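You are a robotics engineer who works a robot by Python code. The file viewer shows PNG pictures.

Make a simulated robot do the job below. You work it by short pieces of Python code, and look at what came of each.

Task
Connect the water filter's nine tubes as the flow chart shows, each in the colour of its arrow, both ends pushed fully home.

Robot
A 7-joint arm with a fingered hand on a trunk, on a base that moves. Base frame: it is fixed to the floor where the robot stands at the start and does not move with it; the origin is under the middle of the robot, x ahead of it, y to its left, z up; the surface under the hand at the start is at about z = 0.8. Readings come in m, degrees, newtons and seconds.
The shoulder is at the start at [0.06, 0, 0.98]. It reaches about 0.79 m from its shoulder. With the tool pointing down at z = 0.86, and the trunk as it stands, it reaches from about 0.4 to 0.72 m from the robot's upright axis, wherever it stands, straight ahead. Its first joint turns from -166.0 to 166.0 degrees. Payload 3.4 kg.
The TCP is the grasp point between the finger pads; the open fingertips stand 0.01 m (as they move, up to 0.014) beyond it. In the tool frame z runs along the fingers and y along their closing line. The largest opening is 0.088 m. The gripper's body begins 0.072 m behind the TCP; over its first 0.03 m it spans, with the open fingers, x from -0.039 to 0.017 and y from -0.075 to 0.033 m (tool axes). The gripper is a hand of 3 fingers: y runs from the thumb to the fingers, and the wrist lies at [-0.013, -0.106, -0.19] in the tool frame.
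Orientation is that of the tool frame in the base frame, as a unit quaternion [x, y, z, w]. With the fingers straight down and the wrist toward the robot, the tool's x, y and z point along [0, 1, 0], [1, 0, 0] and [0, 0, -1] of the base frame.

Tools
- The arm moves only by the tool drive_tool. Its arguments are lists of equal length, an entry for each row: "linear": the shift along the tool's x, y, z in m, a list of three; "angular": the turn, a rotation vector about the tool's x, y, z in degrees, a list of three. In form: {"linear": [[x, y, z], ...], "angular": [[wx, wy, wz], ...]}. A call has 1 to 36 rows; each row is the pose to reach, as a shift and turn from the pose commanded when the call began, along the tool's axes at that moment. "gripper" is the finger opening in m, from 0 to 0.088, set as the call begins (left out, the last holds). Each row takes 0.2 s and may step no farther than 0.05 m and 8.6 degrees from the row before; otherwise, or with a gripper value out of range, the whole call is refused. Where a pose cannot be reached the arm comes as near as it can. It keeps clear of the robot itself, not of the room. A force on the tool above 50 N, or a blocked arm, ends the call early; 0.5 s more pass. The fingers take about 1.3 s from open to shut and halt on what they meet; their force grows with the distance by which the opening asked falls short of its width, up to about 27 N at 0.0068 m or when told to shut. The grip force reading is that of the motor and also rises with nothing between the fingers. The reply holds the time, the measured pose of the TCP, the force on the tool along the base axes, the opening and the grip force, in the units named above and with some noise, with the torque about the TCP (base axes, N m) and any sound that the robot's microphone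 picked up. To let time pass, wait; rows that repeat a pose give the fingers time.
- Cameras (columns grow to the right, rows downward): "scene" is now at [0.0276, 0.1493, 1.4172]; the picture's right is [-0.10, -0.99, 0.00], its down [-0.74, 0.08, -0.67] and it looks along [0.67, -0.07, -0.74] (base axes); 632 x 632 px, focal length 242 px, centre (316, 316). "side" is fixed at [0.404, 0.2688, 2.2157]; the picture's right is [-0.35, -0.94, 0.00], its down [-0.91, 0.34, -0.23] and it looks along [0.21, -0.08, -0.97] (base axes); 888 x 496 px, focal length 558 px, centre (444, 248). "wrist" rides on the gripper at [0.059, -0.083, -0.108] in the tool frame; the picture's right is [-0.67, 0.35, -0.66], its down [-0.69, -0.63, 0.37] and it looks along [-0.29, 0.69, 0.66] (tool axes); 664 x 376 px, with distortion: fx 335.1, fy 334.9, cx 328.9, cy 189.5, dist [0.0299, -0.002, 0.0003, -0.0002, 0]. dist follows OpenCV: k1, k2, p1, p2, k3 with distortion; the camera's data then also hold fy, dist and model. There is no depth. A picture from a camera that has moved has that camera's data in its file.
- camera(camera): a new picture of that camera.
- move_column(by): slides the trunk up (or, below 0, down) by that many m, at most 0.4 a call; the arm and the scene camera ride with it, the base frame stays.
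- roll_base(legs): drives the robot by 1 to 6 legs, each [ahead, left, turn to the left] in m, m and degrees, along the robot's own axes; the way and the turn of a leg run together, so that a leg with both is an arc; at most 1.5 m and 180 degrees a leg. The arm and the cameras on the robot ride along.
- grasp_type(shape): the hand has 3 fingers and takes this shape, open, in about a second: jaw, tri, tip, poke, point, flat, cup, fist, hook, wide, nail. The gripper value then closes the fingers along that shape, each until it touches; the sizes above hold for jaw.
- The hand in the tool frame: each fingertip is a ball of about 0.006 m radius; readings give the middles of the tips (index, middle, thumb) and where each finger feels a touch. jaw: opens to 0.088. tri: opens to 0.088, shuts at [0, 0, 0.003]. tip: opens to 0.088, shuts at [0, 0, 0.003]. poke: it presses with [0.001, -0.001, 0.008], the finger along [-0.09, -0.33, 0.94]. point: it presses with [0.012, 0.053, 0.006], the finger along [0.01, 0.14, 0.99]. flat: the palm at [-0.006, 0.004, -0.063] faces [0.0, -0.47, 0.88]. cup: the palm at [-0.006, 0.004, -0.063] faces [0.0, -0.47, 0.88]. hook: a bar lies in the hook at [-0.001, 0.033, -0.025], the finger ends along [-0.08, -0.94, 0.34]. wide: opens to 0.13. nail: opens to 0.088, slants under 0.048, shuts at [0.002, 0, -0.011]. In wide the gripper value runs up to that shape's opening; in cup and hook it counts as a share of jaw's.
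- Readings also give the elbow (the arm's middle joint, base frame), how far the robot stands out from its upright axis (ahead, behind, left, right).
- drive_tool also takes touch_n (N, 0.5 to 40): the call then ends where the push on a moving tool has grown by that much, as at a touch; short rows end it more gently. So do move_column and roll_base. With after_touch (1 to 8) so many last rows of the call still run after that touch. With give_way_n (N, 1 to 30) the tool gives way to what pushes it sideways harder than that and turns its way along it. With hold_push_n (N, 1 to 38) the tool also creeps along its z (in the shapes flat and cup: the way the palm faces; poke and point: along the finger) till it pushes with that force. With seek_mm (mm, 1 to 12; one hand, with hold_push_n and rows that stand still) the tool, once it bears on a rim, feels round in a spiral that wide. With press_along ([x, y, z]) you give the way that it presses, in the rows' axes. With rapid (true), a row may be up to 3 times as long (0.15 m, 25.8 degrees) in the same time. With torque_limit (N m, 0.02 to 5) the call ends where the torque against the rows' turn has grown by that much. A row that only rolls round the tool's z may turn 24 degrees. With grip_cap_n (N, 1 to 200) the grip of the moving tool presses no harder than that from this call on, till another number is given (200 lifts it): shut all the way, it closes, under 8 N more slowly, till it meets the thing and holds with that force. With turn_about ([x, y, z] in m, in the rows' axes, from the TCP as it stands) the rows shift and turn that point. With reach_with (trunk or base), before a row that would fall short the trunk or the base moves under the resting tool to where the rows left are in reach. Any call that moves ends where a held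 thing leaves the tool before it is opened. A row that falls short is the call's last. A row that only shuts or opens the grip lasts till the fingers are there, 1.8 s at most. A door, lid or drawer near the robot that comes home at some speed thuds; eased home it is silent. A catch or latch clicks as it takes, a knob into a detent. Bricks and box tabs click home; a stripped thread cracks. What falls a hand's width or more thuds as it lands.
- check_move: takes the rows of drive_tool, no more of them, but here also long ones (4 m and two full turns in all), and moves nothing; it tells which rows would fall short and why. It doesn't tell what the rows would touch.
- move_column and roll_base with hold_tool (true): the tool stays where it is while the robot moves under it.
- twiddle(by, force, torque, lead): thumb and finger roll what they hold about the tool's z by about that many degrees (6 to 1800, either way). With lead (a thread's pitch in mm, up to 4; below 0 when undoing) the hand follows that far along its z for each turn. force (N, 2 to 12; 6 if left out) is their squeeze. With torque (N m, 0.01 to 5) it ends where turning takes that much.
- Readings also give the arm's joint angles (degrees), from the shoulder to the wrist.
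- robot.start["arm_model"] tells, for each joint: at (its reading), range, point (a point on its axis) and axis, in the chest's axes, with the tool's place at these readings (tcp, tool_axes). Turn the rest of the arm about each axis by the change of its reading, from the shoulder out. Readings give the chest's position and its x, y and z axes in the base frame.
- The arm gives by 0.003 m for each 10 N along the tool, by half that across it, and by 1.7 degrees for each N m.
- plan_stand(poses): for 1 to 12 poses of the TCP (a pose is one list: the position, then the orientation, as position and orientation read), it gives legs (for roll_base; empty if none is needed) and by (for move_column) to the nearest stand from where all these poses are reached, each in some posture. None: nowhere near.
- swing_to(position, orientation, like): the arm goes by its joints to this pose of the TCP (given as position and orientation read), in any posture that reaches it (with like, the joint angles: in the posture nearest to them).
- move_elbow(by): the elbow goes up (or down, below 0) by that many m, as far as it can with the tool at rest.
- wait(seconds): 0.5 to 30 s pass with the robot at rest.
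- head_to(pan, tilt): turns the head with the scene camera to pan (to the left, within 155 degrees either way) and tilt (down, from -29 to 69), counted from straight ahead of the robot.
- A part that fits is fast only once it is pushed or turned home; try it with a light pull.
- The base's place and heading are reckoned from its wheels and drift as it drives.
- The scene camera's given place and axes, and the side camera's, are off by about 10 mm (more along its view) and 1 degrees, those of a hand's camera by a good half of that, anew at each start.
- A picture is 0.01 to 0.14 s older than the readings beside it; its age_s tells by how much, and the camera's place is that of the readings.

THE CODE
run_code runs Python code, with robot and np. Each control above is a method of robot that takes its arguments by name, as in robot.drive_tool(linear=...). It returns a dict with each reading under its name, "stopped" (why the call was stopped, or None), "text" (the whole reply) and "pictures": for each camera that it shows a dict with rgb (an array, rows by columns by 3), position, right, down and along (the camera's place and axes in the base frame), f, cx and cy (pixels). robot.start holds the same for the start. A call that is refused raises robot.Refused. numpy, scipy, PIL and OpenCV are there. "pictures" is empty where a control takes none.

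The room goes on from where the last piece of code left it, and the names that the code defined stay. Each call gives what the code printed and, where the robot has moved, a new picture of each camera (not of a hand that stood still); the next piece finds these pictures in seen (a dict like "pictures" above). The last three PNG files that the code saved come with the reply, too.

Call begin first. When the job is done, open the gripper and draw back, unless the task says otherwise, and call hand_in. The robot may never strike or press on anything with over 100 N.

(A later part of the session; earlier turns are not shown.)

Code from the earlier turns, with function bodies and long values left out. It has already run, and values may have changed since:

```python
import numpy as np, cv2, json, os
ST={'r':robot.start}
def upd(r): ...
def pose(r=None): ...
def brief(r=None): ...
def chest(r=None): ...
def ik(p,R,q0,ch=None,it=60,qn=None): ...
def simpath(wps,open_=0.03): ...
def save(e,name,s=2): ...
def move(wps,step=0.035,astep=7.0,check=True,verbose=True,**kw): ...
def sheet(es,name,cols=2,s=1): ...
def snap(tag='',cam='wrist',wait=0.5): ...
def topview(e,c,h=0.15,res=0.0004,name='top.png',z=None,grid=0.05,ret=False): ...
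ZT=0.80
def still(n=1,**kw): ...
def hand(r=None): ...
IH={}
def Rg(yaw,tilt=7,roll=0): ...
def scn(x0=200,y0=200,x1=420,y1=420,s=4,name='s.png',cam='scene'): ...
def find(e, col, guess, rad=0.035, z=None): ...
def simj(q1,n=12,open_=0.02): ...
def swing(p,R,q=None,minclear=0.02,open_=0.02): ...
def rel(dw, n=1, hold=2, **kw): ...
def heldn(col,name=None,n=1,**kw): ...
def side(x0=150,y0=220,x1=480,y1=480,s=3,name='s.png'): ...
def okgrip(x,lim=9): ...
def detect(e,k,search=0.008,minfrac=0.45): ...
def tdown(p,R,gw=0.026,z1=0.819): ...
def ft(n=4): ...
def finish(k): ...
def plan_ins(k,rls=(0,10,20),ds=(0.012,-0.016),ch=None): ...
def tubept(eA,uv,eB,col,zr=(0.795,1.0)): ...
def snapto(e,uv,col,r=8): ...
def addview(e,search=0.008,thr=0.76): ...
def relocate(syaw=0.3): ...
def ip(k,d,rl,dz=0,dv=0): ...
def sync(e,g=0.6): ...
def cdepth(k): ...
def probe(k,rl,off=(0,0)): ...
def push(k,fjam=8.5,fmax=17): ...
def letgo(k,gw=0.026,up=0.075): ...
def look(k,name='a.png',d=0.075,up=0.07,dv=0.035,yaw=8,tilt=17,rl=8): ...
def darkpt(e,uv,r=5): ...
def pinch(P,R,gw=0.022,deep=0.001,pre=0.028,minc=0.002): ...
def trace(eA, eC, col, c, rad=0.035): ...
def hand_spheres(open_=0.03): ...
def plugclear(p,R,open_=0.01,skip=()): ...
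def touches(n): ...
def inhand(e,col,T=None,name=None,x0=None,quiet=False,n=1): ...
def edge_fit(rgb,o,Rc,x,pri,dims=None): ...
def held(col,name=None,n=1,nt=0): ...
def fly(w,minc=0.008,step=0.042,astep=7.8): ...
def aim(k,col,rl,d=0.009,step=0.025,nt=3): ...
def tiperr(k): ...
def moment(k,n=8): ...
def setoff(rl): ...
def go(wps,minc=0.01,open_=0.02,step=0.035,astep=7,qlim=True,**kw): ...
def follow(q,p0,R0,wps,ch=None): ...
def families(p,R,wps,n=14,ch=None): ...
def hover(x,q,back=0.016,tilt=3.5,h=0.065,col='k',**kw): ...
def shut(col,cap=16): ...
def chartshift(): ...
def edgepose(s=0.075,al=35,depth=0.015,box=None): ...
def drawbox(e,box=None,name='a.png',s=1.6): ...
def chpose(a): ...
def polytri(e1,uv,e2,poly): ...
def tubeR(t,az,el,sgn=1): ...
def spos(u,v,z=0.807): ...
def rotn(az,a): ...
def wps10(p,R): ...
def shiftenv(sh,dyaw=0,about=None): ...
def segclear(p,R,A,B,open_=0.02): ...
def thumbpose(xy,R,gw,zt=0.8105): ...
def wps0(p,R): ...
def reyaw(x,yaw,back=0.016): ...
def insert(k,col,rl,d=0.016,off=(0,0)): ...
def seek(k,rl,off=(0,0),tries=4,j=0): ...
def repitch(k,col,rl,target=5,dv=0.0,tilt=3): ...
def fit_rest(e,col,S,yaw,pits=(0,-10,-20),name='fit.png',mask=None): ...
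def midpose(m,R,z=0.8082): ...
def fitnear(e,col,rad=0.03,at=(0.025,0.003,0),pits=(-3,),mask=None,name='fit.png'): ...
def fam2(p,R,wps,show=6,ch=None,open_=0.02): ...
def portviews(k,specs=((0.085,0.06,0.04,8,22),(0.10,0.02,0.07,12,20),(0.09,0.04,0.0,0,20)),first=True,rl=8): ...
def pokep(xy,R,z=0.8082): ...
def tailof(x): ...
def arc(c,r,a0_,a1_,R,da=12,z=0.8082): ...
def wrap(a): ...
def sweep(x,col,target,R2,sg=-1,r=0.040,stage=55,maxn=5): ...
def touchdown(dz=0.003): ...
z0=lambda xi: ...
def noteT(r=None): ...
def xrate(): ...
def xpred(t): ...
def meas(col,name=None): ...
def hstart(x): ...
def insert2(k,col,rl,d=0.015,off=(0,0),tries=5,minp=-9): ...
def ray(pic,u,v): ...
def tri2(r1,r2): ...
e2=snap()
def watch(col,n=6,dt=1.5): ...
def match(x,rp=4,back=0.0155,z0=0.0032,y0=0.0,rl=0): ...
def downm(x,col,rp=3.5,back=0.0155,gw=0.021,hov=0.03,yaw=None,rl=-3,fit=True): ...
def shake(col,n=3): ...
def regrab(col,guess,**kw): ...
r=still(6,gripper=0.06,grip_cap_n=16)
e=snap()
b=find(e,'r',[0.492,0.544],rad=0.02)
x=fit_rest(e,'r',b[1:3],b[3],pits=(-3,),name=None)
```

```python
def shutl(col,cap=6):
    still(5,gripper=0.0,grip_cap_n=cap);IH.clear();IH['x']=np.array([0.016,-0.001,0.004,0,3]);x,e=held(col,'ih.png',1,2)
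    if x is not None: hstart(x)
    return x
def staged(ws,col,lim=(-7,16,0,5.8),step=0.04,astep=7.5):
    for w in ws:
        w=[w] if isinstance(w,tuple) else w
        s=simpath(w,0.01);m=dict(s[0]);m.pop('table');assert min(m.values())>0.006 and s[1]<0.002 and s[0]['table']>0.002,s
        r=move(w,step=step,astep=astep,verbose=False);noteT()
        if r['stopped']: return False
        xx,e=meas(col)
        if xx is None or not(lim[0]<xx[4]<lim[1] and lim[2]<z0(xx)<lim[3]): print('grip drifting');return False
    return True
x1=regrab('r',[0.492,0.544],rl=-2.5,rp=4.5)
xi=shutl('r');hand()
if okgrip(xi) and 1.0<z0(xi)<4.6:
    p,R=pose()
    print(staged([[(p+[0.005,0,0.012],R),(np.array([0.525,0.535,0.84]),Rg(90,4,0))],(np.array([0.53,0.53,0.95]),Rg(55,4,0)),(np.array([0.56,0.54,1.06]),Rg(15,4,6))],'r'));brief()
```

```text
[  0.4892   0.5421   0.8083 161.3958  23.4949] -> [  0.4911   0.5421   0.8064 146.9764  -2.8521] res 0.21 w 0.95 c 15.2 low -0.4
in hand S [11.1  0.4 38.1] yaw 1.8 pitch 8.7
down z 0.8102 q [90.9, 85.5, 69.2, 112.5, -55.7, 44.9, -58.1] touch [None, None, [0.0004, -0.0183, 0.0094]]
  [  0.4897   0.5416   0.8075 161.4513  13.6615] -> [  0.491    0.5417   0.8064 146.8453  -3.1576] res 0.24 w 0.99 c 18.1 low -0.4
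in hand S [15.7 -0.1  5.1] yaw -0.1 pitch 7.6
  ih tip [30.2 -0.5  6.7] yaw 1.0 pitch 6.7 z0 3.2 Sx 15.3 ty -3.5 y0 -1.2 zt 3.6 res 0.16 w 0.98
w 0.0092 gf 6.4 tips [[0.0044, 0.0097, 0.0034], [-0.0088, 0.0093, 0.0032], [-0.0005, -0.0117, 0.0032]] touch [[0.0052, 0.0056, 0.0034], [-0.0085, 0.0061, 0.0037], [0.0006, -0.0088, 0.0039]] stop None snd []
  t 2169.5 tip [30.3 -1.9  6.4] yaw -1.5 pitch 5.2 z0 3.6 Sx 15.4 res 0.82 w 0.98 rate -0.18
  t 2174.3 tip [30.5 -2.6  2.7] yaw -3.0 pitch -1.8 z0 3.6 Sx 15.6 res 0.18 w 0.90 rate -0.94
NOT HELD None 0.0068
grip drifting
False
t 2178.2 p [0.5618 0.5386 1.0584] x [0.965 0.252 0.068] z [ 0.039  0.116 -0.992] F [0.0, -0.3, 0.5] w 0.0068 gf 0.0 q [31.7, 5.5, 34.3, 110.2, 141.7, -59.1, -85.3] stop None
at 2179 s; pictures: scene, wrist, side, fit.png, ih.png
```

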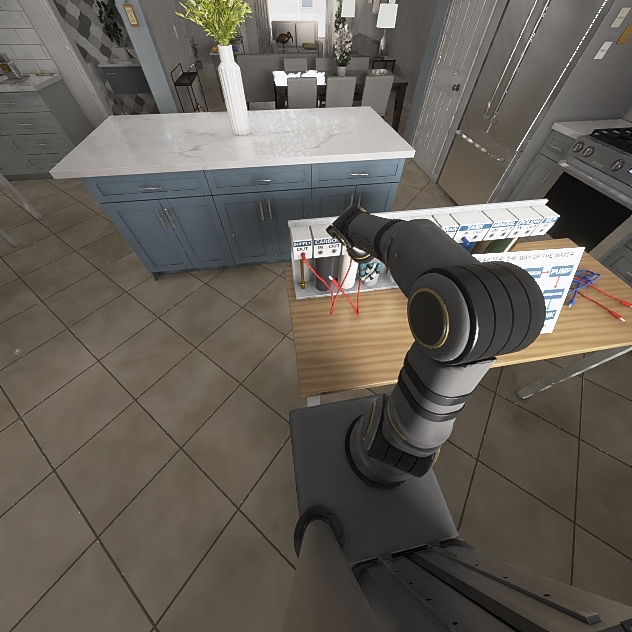

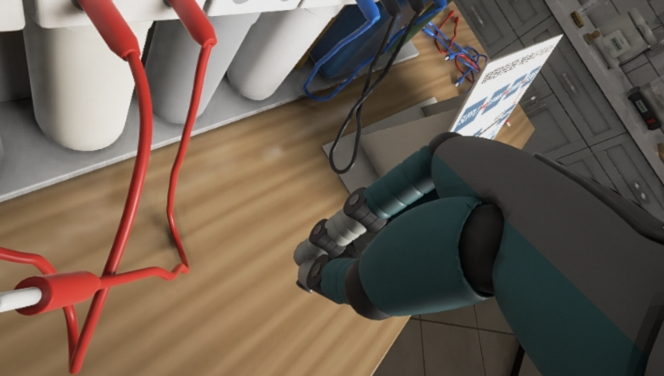

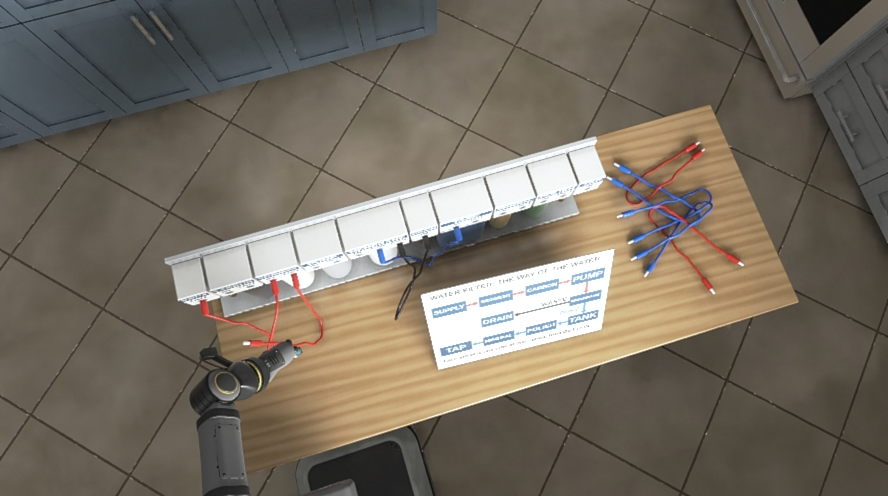

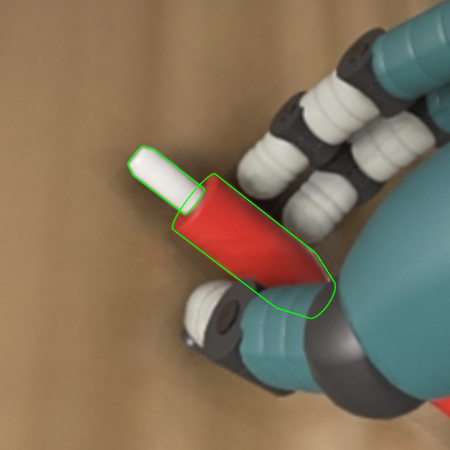

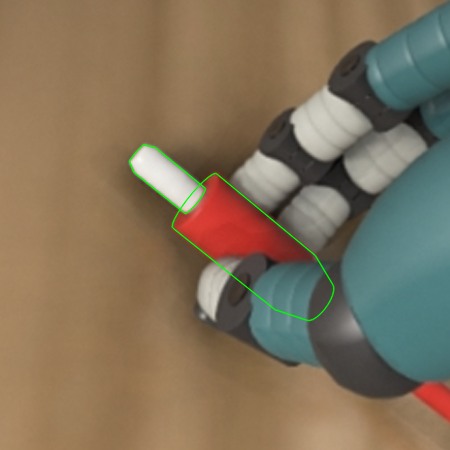

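```python
still(3,gripper=0.026,grip_cap_n=16);e0=snap()
go([(np.array([0.575,0.60,1.075]),Rg(45,4,0))],qlim=False);e1=snap();brief()
go([(np.array([0.61,0.60,1.07]),Rg(85,0,0))],qlim=False);e2=snap();brief();sheet([e0,e1,e2],'a.png',2)
```

```text
t 2185.9 p [0.5741 0.5982 1.074 ] x [0.703 0.708 0.069] z [ 0.049  0.049 -0.998] F [-1.4, -0.6, -0.5] w 0.0268 gf 0.0 q [29.0, -3.0, 36.2, 117.1, 144.5, -43.1, -107.0] stop None
UNSAFE ({'table': 0.265, 'unit': 0.09, 'chart': 0.3199}, 0.0023, array([  77.,    9.,   79.,  112.,  159.,  -30., -163.]), 2.0)
Traceback (most recent call last):
  File "code369", line 3, in <module>
    go([(np.array([0.61,0.60,1.07]),Rg(85,0,0))],qlim=False);e2=snap();brief();sheet([e0,e1,e2],'a.png',2)
    ~~^^^^^^^^^^^^^^^^^^^^^^^^^^^^^^^^^^^^^^^^^^^^^^^^^^^^^^
  File "code177", line 2, in go
    safe(wps,minc,open_,qlim);r=move(wps,step=step,astep=astep,verbose=False,**kw);assert not r['stopped'],r['stopped'];return r
    ~~~~^^^^^^^^^^^^^^^^^^^^^
  File "code100", line 5, in safe
    assert ok
           ^^
AssertionError
at 2186 s; pictures: scene, wrist, side
```

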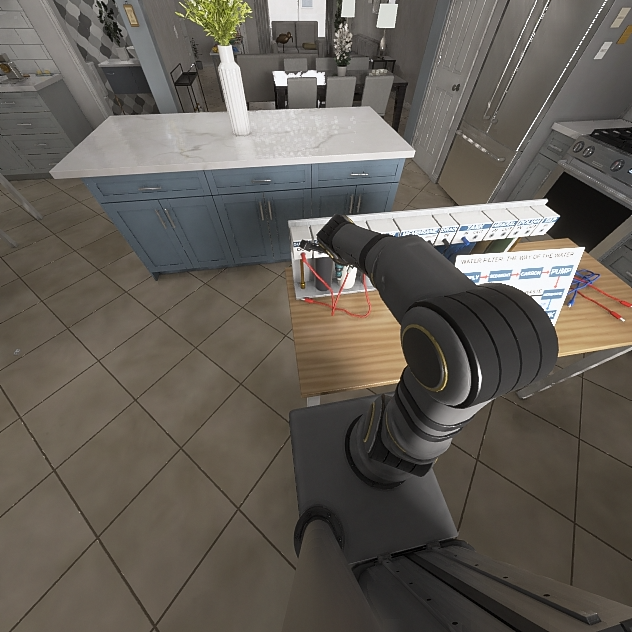

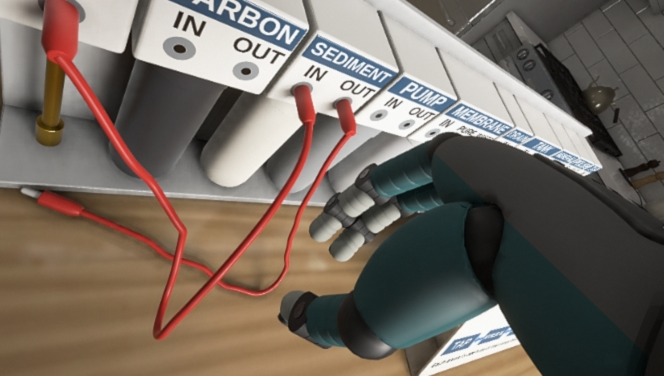

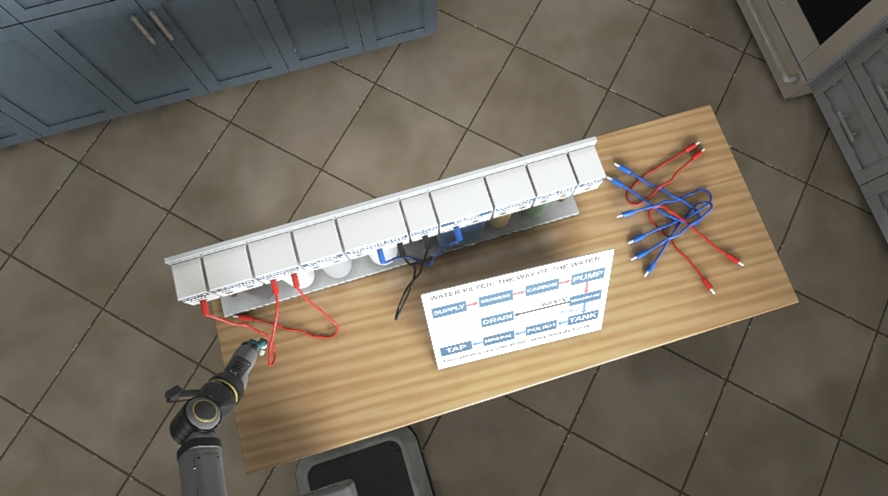

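```python
p2=np.array([0.54,0.50,1.08]);R2=Rg(50,8,0)
go([(p2,R2)],qlim=False);brief()
for q0 in ([-20,30,-30,120,20,20,0],[40,30,40,120,-100,50,90],[0,20,0,120,0,20,30]):
    q,er=ik(p2,R2,q0);m,ps_,_=simj(q,20,0.026);print(q.round(0),round(er,4),m,np.array(ps_).min(0).round(2),np.array(ps_).max(0).round(2))
```

```text
t 2187.2 p [0.5404 0.5045 1.0805] x [0.636 0.76  0.136] z [ 0.088  0.103 -0.991] F [0.2, -0.4, -0.3] w 0.0268 gf 0.2 q [18.2, -10.8, 3.7, 124.8, 165.1, -29.9, -143.4] stop None
[-39. -17. -48. 125. -40.  35.  56.] 0.0 {'table': 0.2733, 'unit': 0.1284, 'chart': 0.2126} [0.54 0.47 1.08] [0.62 0.57 1.18]
[ 49. -13.  31. 125.  -0.  29.  24.] 0.0002 {'table': 0.2733, 'unit': 0.1195, 'chart': 0.2045} [0.54 0.46 1.08] [0.62 0.53 1.16]
[ -0. -11. -14. 125. -21.  31.  41.] 0.0 {'table': 0.2733, 'unit': 0.1181, 'chart': 0.2067} [0.54 0.47 1.08] [0.62 0.55 1.16]
at 2187 s; pictures: scene, wrist, side
```

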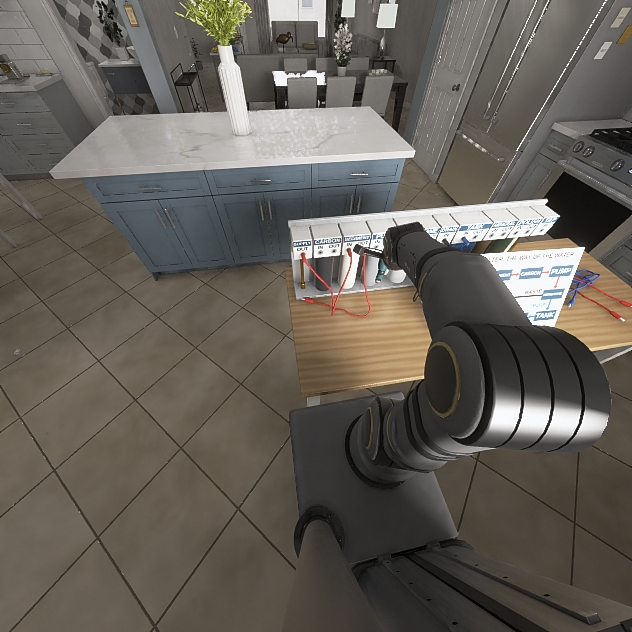

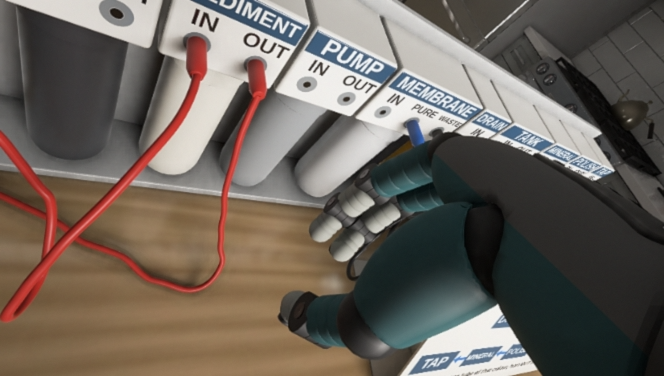

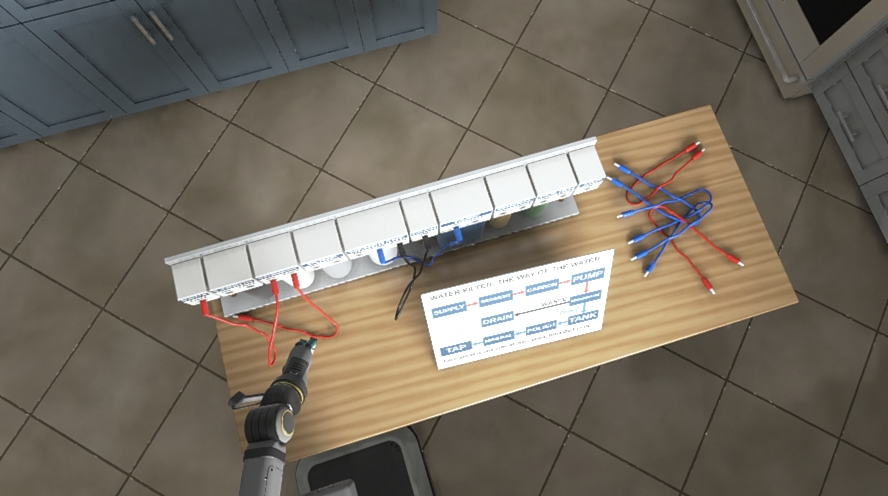

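```python
swing(p2,R2,np.array([0,-11,-14,125,-21,31,41.]))
upd(robot.grasp_type(shape='tip'));still(4,gripper=0.028)
e1=snap()
go([(np.array([0.535,0.47,0.93]),Rg(72,3,0))],qlim=False);e2=snap();brief();save(e1,'a.png',2);save(e2,'b.png',2)
```

```text
t 2191.1 p [0.5394 0.501  1.0792] x [0.636 0.759 0.141] z [ 0.09   0.108 -0.99 ] F [-0.8, 0.0, -0.7] w 0.0268 gf 0.2 q [1.2, -10.9, -12.8, 124.7, -20.1, 30.5, 39.9] stop None
t 2196.9 p [0.5373 0.4663 0.9288] x [0.31  0.95  0.047] z [ 0.014  0.045 -0.999] F [-0.2, 0.5, 0.6] w 0.0275 gf 0.0 q [22.7, 12.3, -3.6, 130.8, 86.4, 9.1, -92.7] stop None
at 2197 s; pictures: scene, wrist, side, a.png, b.png
```

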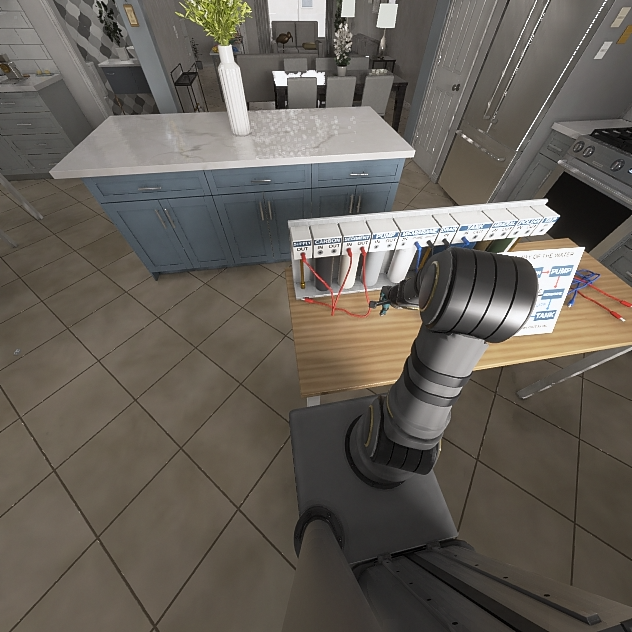

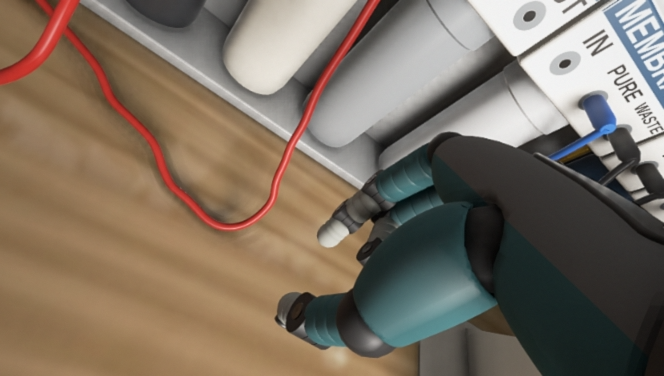

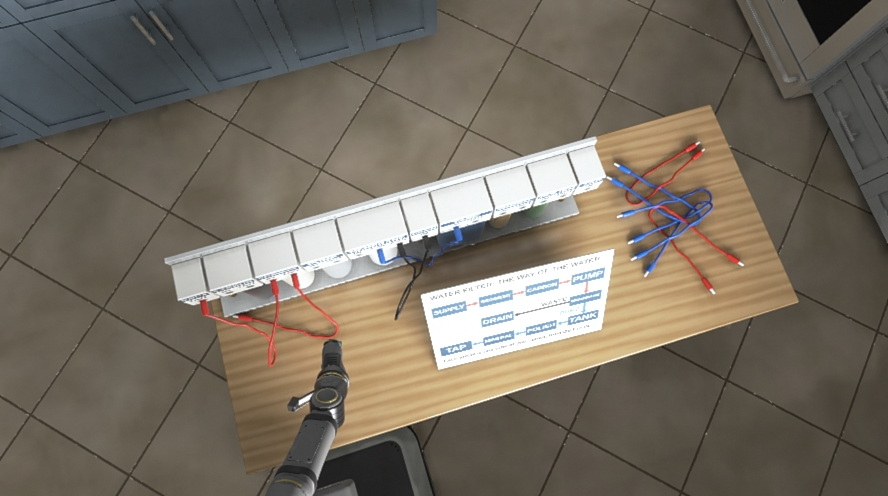

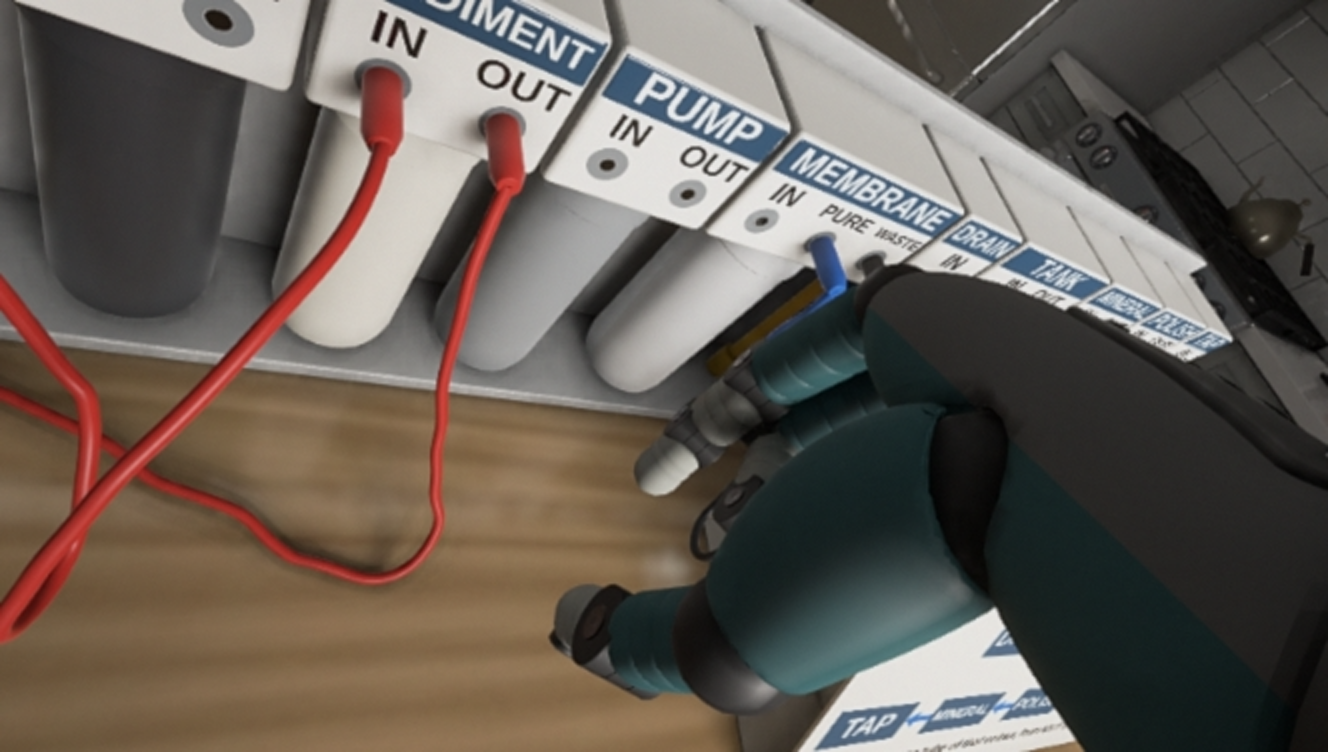

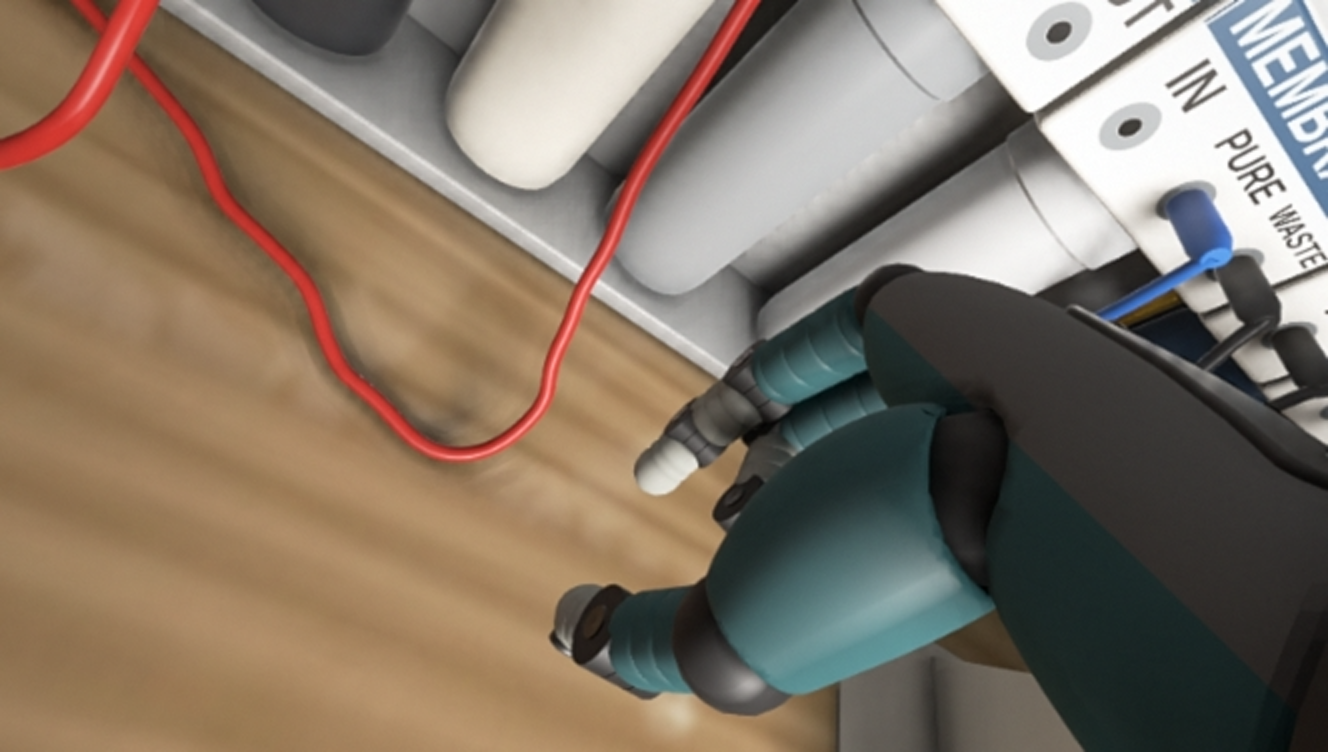

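```python
topview(e2,[0.64,0.53],0.12,0.0003)
poly=np.array([(140,475),(190,494),(240,515),(285,553),(330,567),(375,579),(415,562),(437,525)])/2
for uv in [(230,208),(300,278),(335,362),(400,425),(455,455),(540,405)]: print(uv,polytri(e2,(uv[0]/2,uv[1]/2),e1,poly))
```

```text
(230, 208) (array([0.6609, 0.5801, 0.8011]), np.float64(0.1))
(300, 278) (array([0.6406, 0.5489, 0.8099]), np.float64(0.1))
(335, 362) (array([0.6239, 0.5247, 0.7941]), np.float64(0.1))
(400, 425) (array([0.6098, 0.4938, 0.7949]), np.float64(0.1))
(455, 455) (array([0.6073, 0.4692, 0.7945]), np.float64(0.4))
(540, 405) (array([0.621 , 0.4554, 0.8338]), np.float64(0.3))
at 2197 s; pictures: top.png
```

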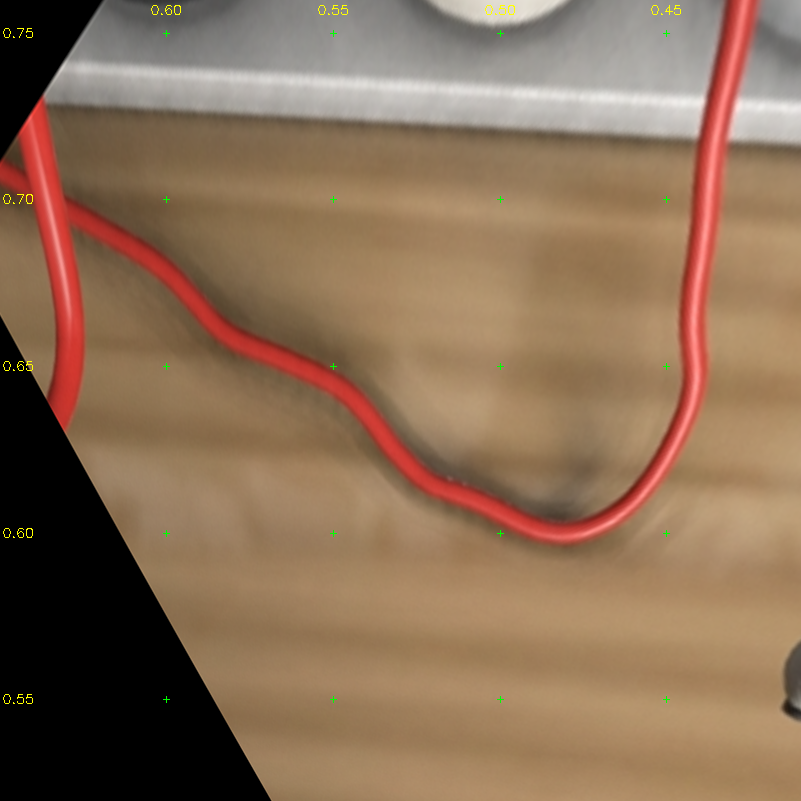

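```python
import datetime
e=snap();save(e,'w.png',2)
es=scn(150,150,450,450,3,'s.png')
ed=side(150,120,480,400,3,'d.png')
brief()
```

```text
t 2197.4 p [0.5374 0.4663 0.9288] x [0.31  0.95  0.047] z [ 0.014  0.045 -0.999] F [-0.5, 0.2, 0.1] w 0.0275 gf 0.0 q [22.7, 12.3, -3.6, 130.8, 86.4, 9.1, -92.7] stop None
at 2197 s; pictures: scene, wrist, side, w.png, s.png, d.png
```

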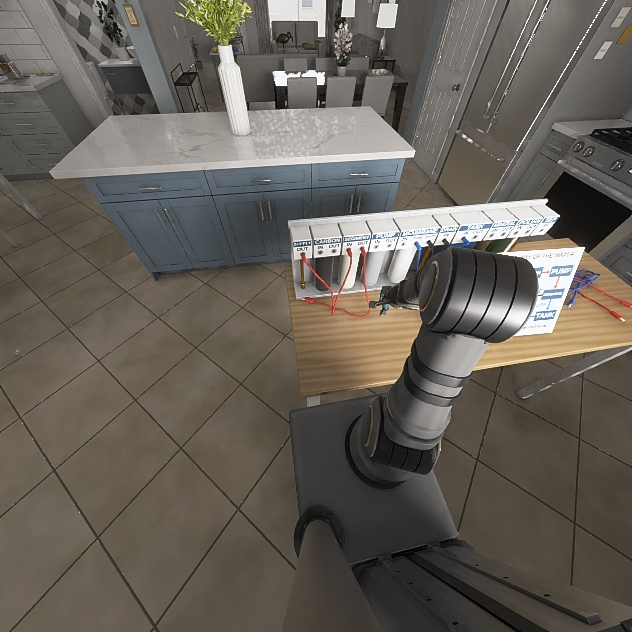

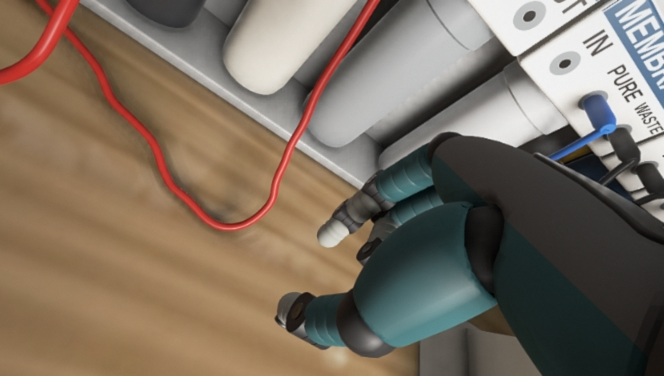

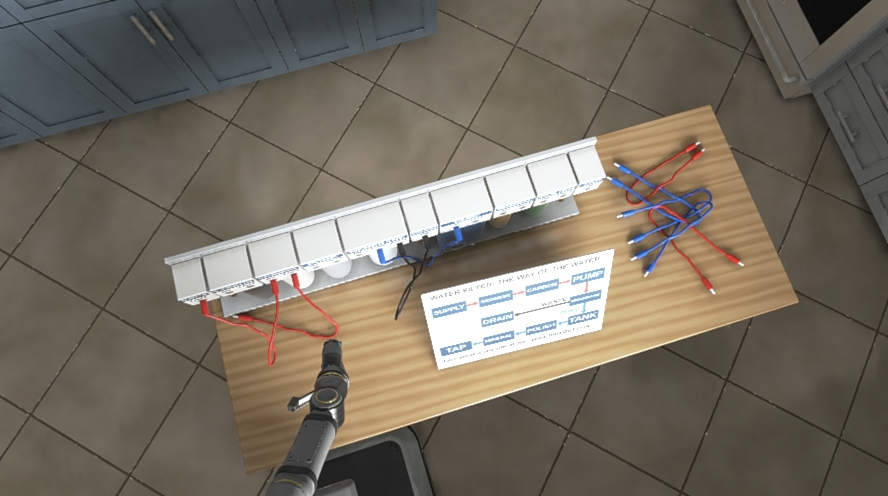

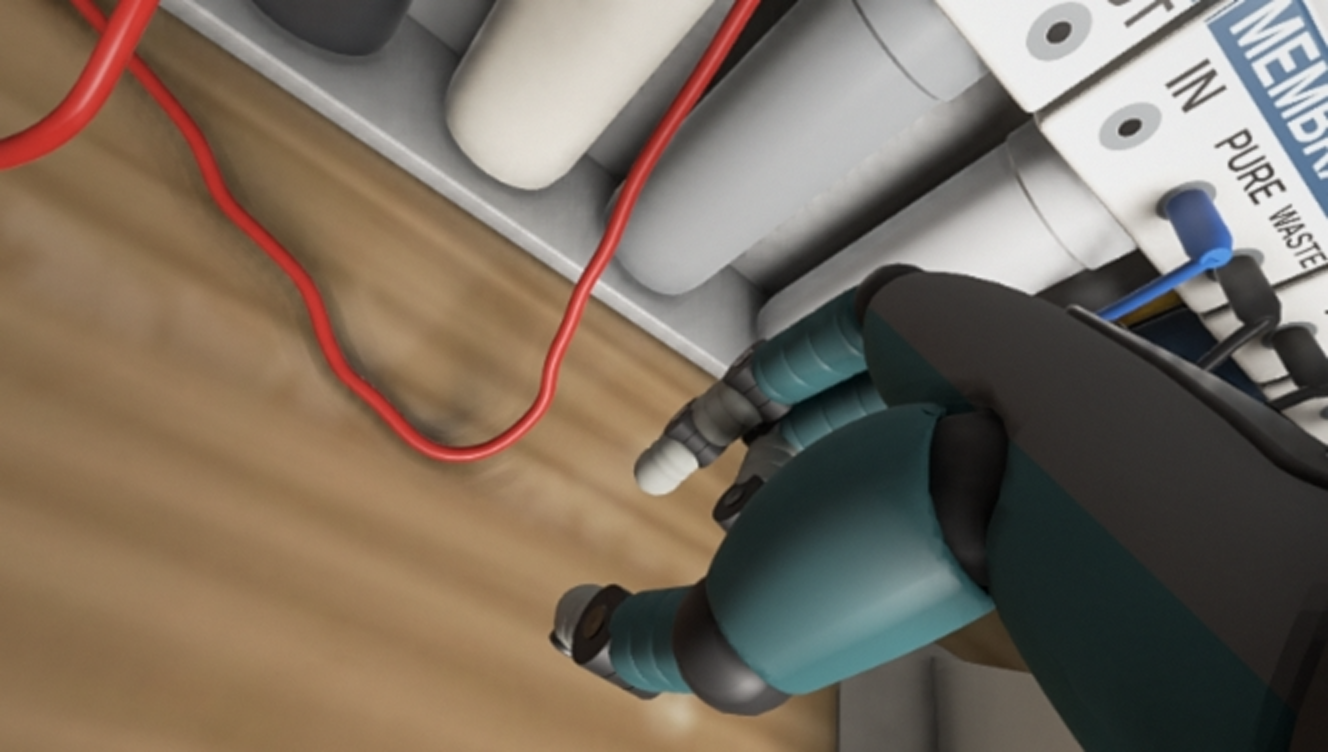

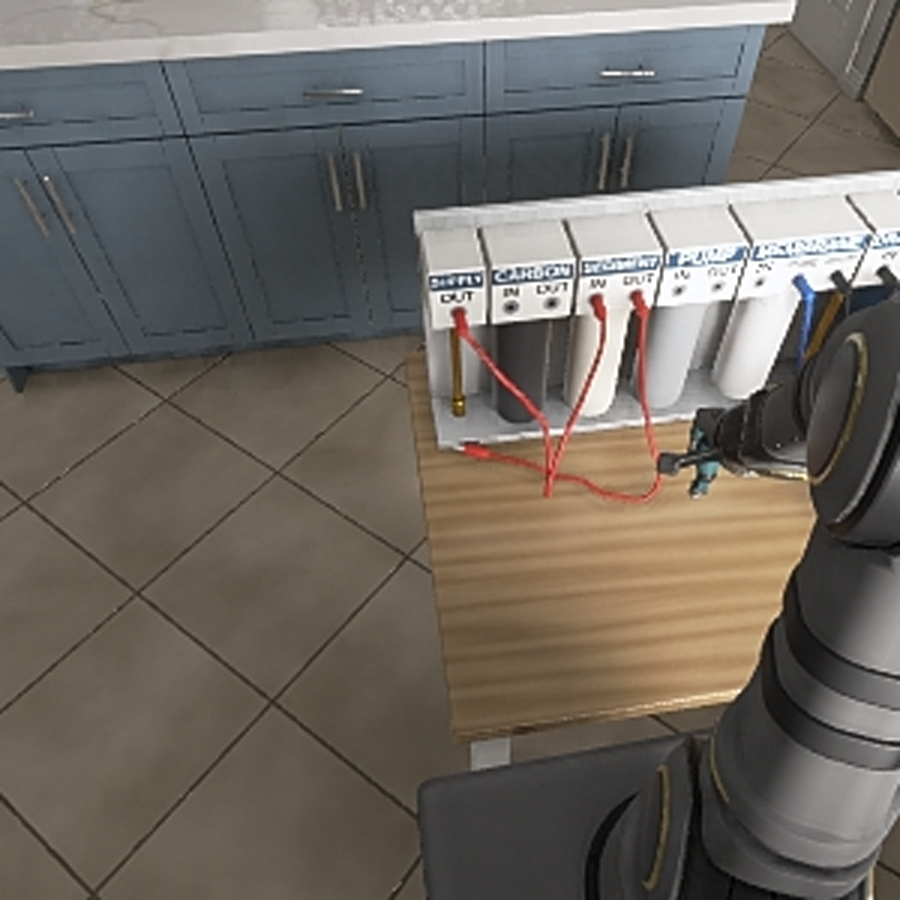

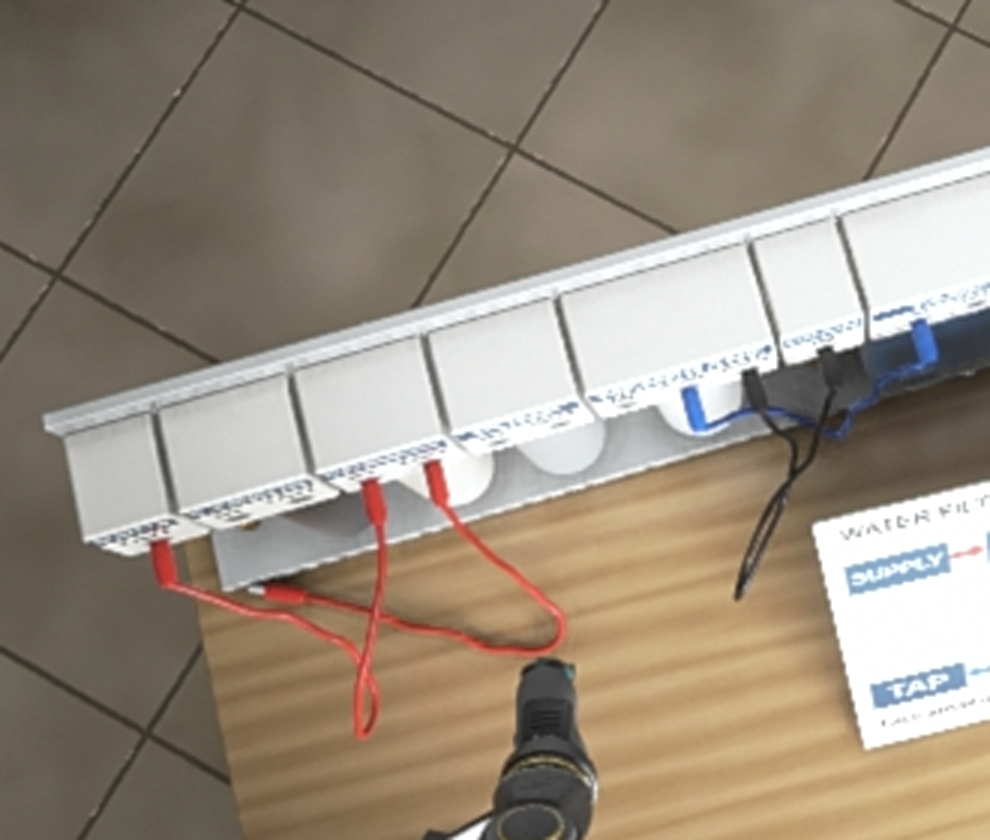

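```python
Rf=Rg(84,3,0)
go([((0.585,0.50,0.88),Rf),((0.614,0.515,0.835),Rf)],minc=0.008,qlim=False,gripper=0.024)
e=snap();save(e,'w.png',1.5);topview(e,(0.63,0.53),h=0.08,res=0.00025,z=ZT+0.003,grid=0.02);brief();print(e['r']['tips'] if 'tips' in e['r'] else e['r'].keys())
```

```text
t 2199.4 p [0.6121 0.5179 0.8384] x [0.101 0.993 0.054] z [ 0.008  0.053 -0.999] F [-0.1, 0.2, 0.2] w 0.0227 gf 0.0 q [10.6, 37.4, -6.7, 115.1, 123.6, 16.0, -130.4] stop None
dict_keys(['stopped', 'text', 'time', 'position', 'orientation', 'wrist_force', 'mean force', 'ft_torque', 'width', 'finger_force', 'shape', 'fingertips', 'joint angles', 'elbow', 'trunk travel left (down, up)', 'robot x, y, heading', 'stands out', 'chest position', 'chest axes', 'head pan, tilt'])
at 2199 s; pictures: scene, wrist, side, w.png, top.png
```

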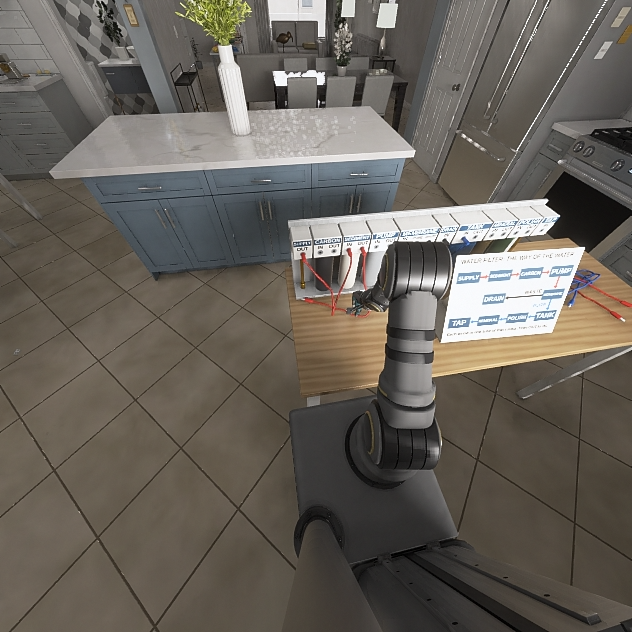

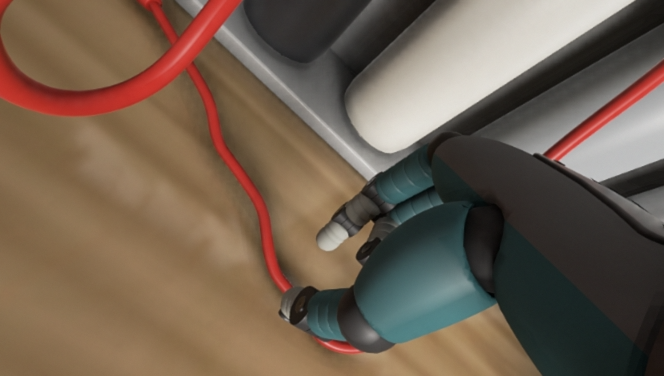

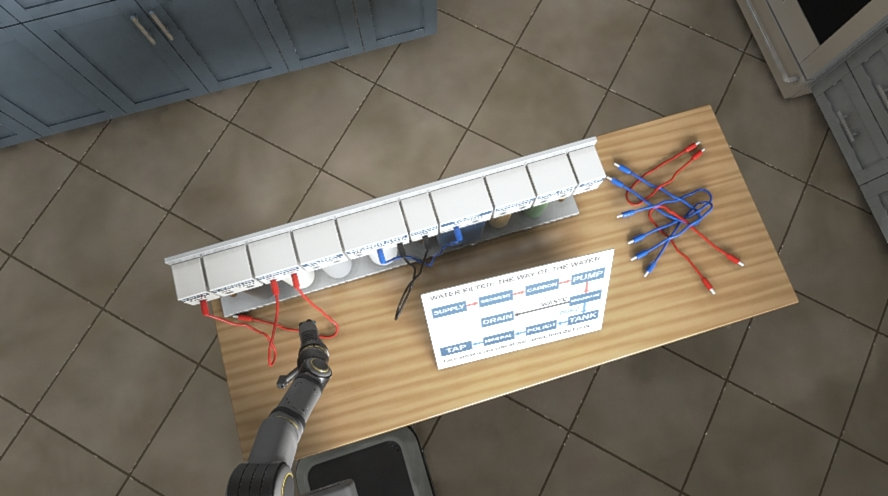

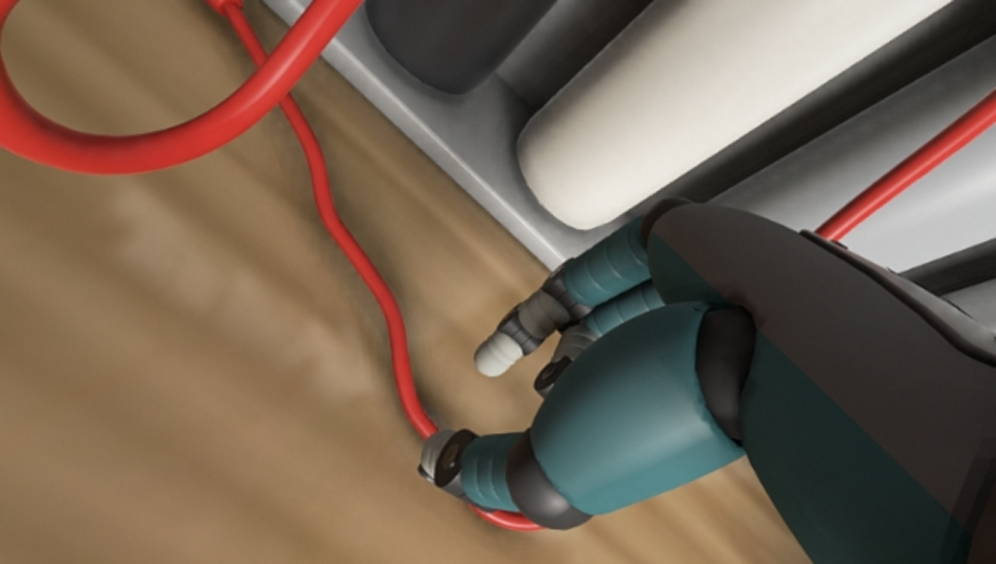

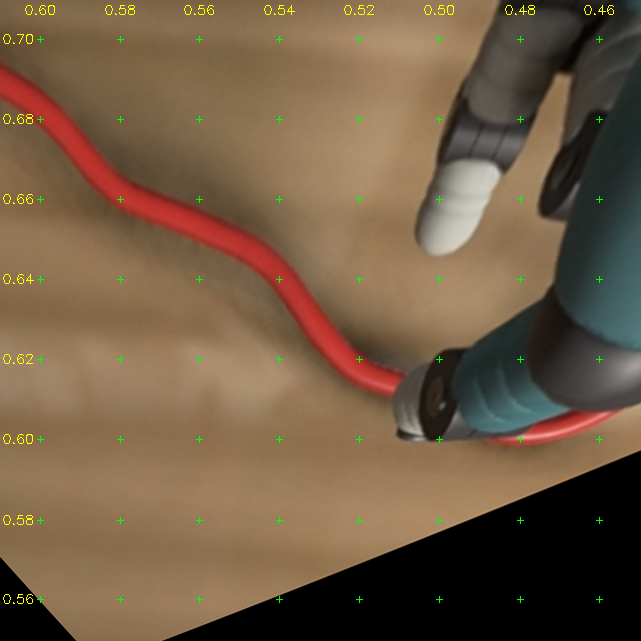

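```python
move([((0.6145,0.514,0.814),Rf)],step=0.01,verbose=False)
touchdown(0.008);brief()
still(3,gripper=0.009);brief()
e=snap();save(e,'w.png',1.5)
zf=pose()[0][2]
print(e['r']['fingertips'])
w=[((0.60,0.47,zf),Rg(100,3,0)),((0.60,0.44,zf),Rg(130,3,0)),((0.63,0.425,zf),Rg(160,3,0)),((0.655,0.425,zf),Rg(175,3,0))]
for i in range(1,5): print(simpath(w[:i],0.009), plugclear(*w[i-1]))
```

```text
z 0.8111 touch
t 2202.6 p [0.6152 0.5152 0.8111] x [0.107 0.993 0.055] z [ 0.002  0.055 -0.998] F [0.4, 0.2, -0.2] w 0.0248 gf 0.0 q [8.0, 43.3, -9.7, 112.3, 128.1, 18.8, -132.9] stop None
t 2204.4 p [0.6154 0.515  0.8114] x [0.107 0.993 0.055] z [ 0.002  0.055 -0.998] F [0.1, -0.6, -0.6] w 0.0107 gf 0.0 q [8.1, 43.2, -9.7, 112.3, 128.1, 18.7, -132.8] stop None
[[0.0014, 0.0114, 0.0029], [-0.0069, -0.0036, -0.0401], [-0.0001, -0.0109, 0.0019]]
({'table': 0.0059, 'unit': 0.0797, 'chart': 0.1283}, 0.0001, array([  23.,   45.,   -5.,  106.,   93.,   28., -123.]), 36.1) {}
({'table': 0.0059, 'unit': 0.0797, 'chart': 0.0505}, 0.0001, array([  25.,   56.,  -11.,   86.,   65.,   52., -120.]), 36.1) {}
({'table': 0.0059, 'unit': 0.0437, 'chart': 0.0283}, 0.0001, array([  26.,   76.,  -13.,   46.,   49.,   78., -121.]), 36.1) {8: 0.0094}
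({'table': 0.0059, 'unit': -0.0095, 'chart': 0.0283}, 0.0197, array([  28.,   96.,  -14.,    6.,   45.,   97., -117.]), 3.8) {8: -0.031, 9: 0.0083}
at 2205 s; pictures: scene, wrist, side, w.png
```

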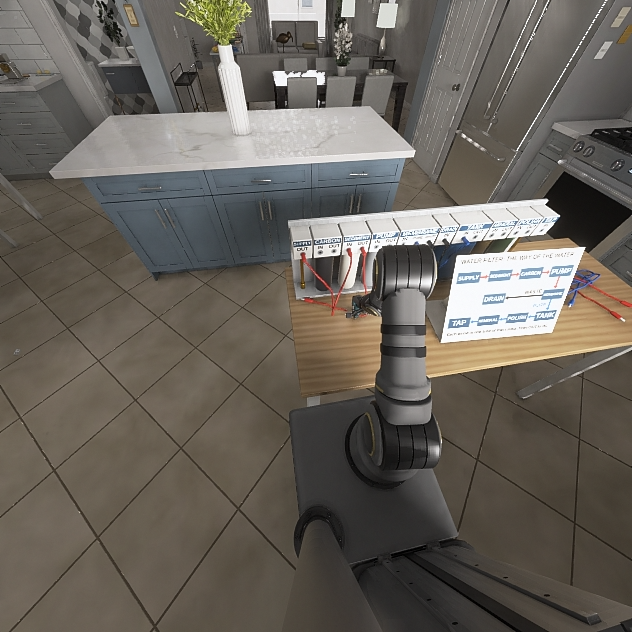

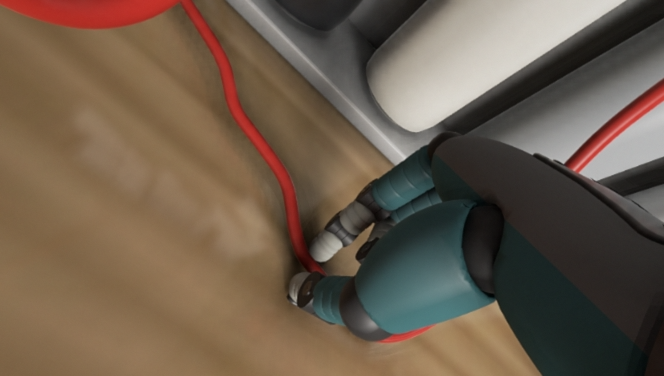

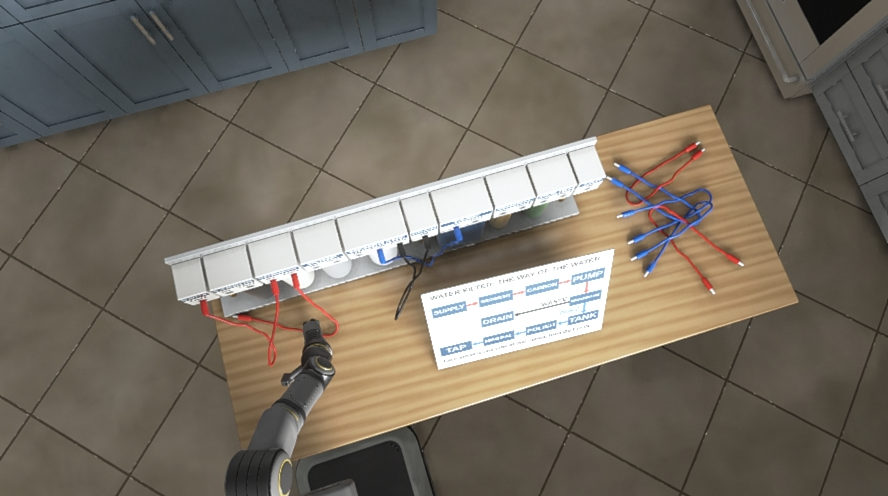

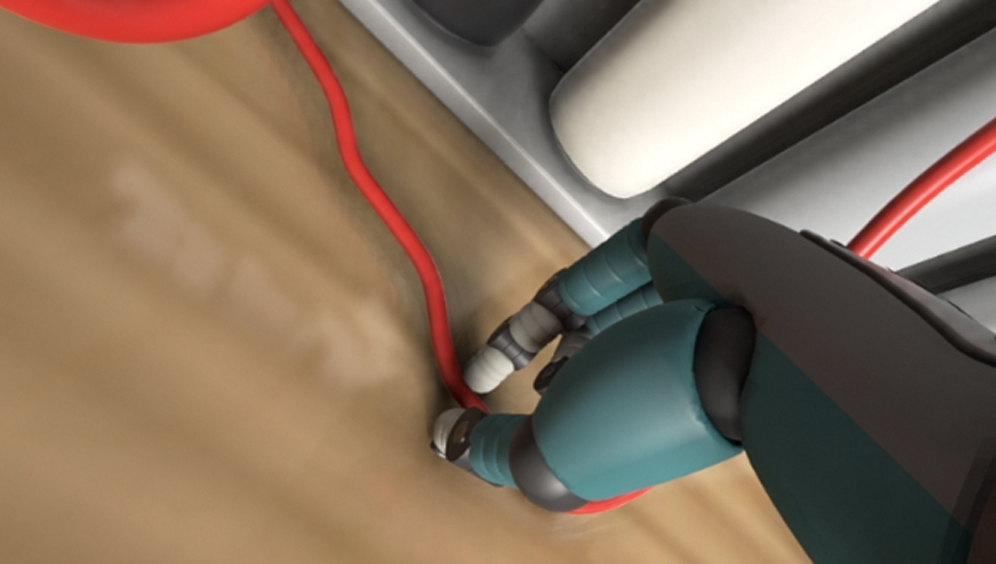

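```python
still(3,gripper=0.005,grip_cap_n=4);brief()
zf=pose()[0][2]+0.0003
r=move([((0.603,0.48,zf),Rg(95,3,0)),((0.595,0.45,zf),Rg(115,3,0))],step=0.008,astep=4,touch_n=6)
e=snap();save(e,'w.png',1.5);ed=side(170,220,420,420,4,'d.png');print(e['r'].get('touch'))
```

```text
t 2206.3 p [0.6153 0.515  0.8114] x [0.107 0.993 0.058] z [ 0.002  0.058 -0.998] F [-0.4, 0.4, -0.7] w 0.0059 gf 4.2 q [8.0, 43.2, -9.7, 112.3, 128.1, 18.7, -132.8] stop None
t 2209.7 p [0.5959 0.4481 0.8115] x [-0.419  0.906  0.054] z [-0.026  0.048 -0.999] F [0.8, -0.4, -0.5] w 0.0025 gf 0.1 q [22.1, 50.6, -12.6, 97.1, 78.0, 42.1, -120.4] stop None
None
at 2211 s; pictures: scene, wrist, side, w.png, d.png
```

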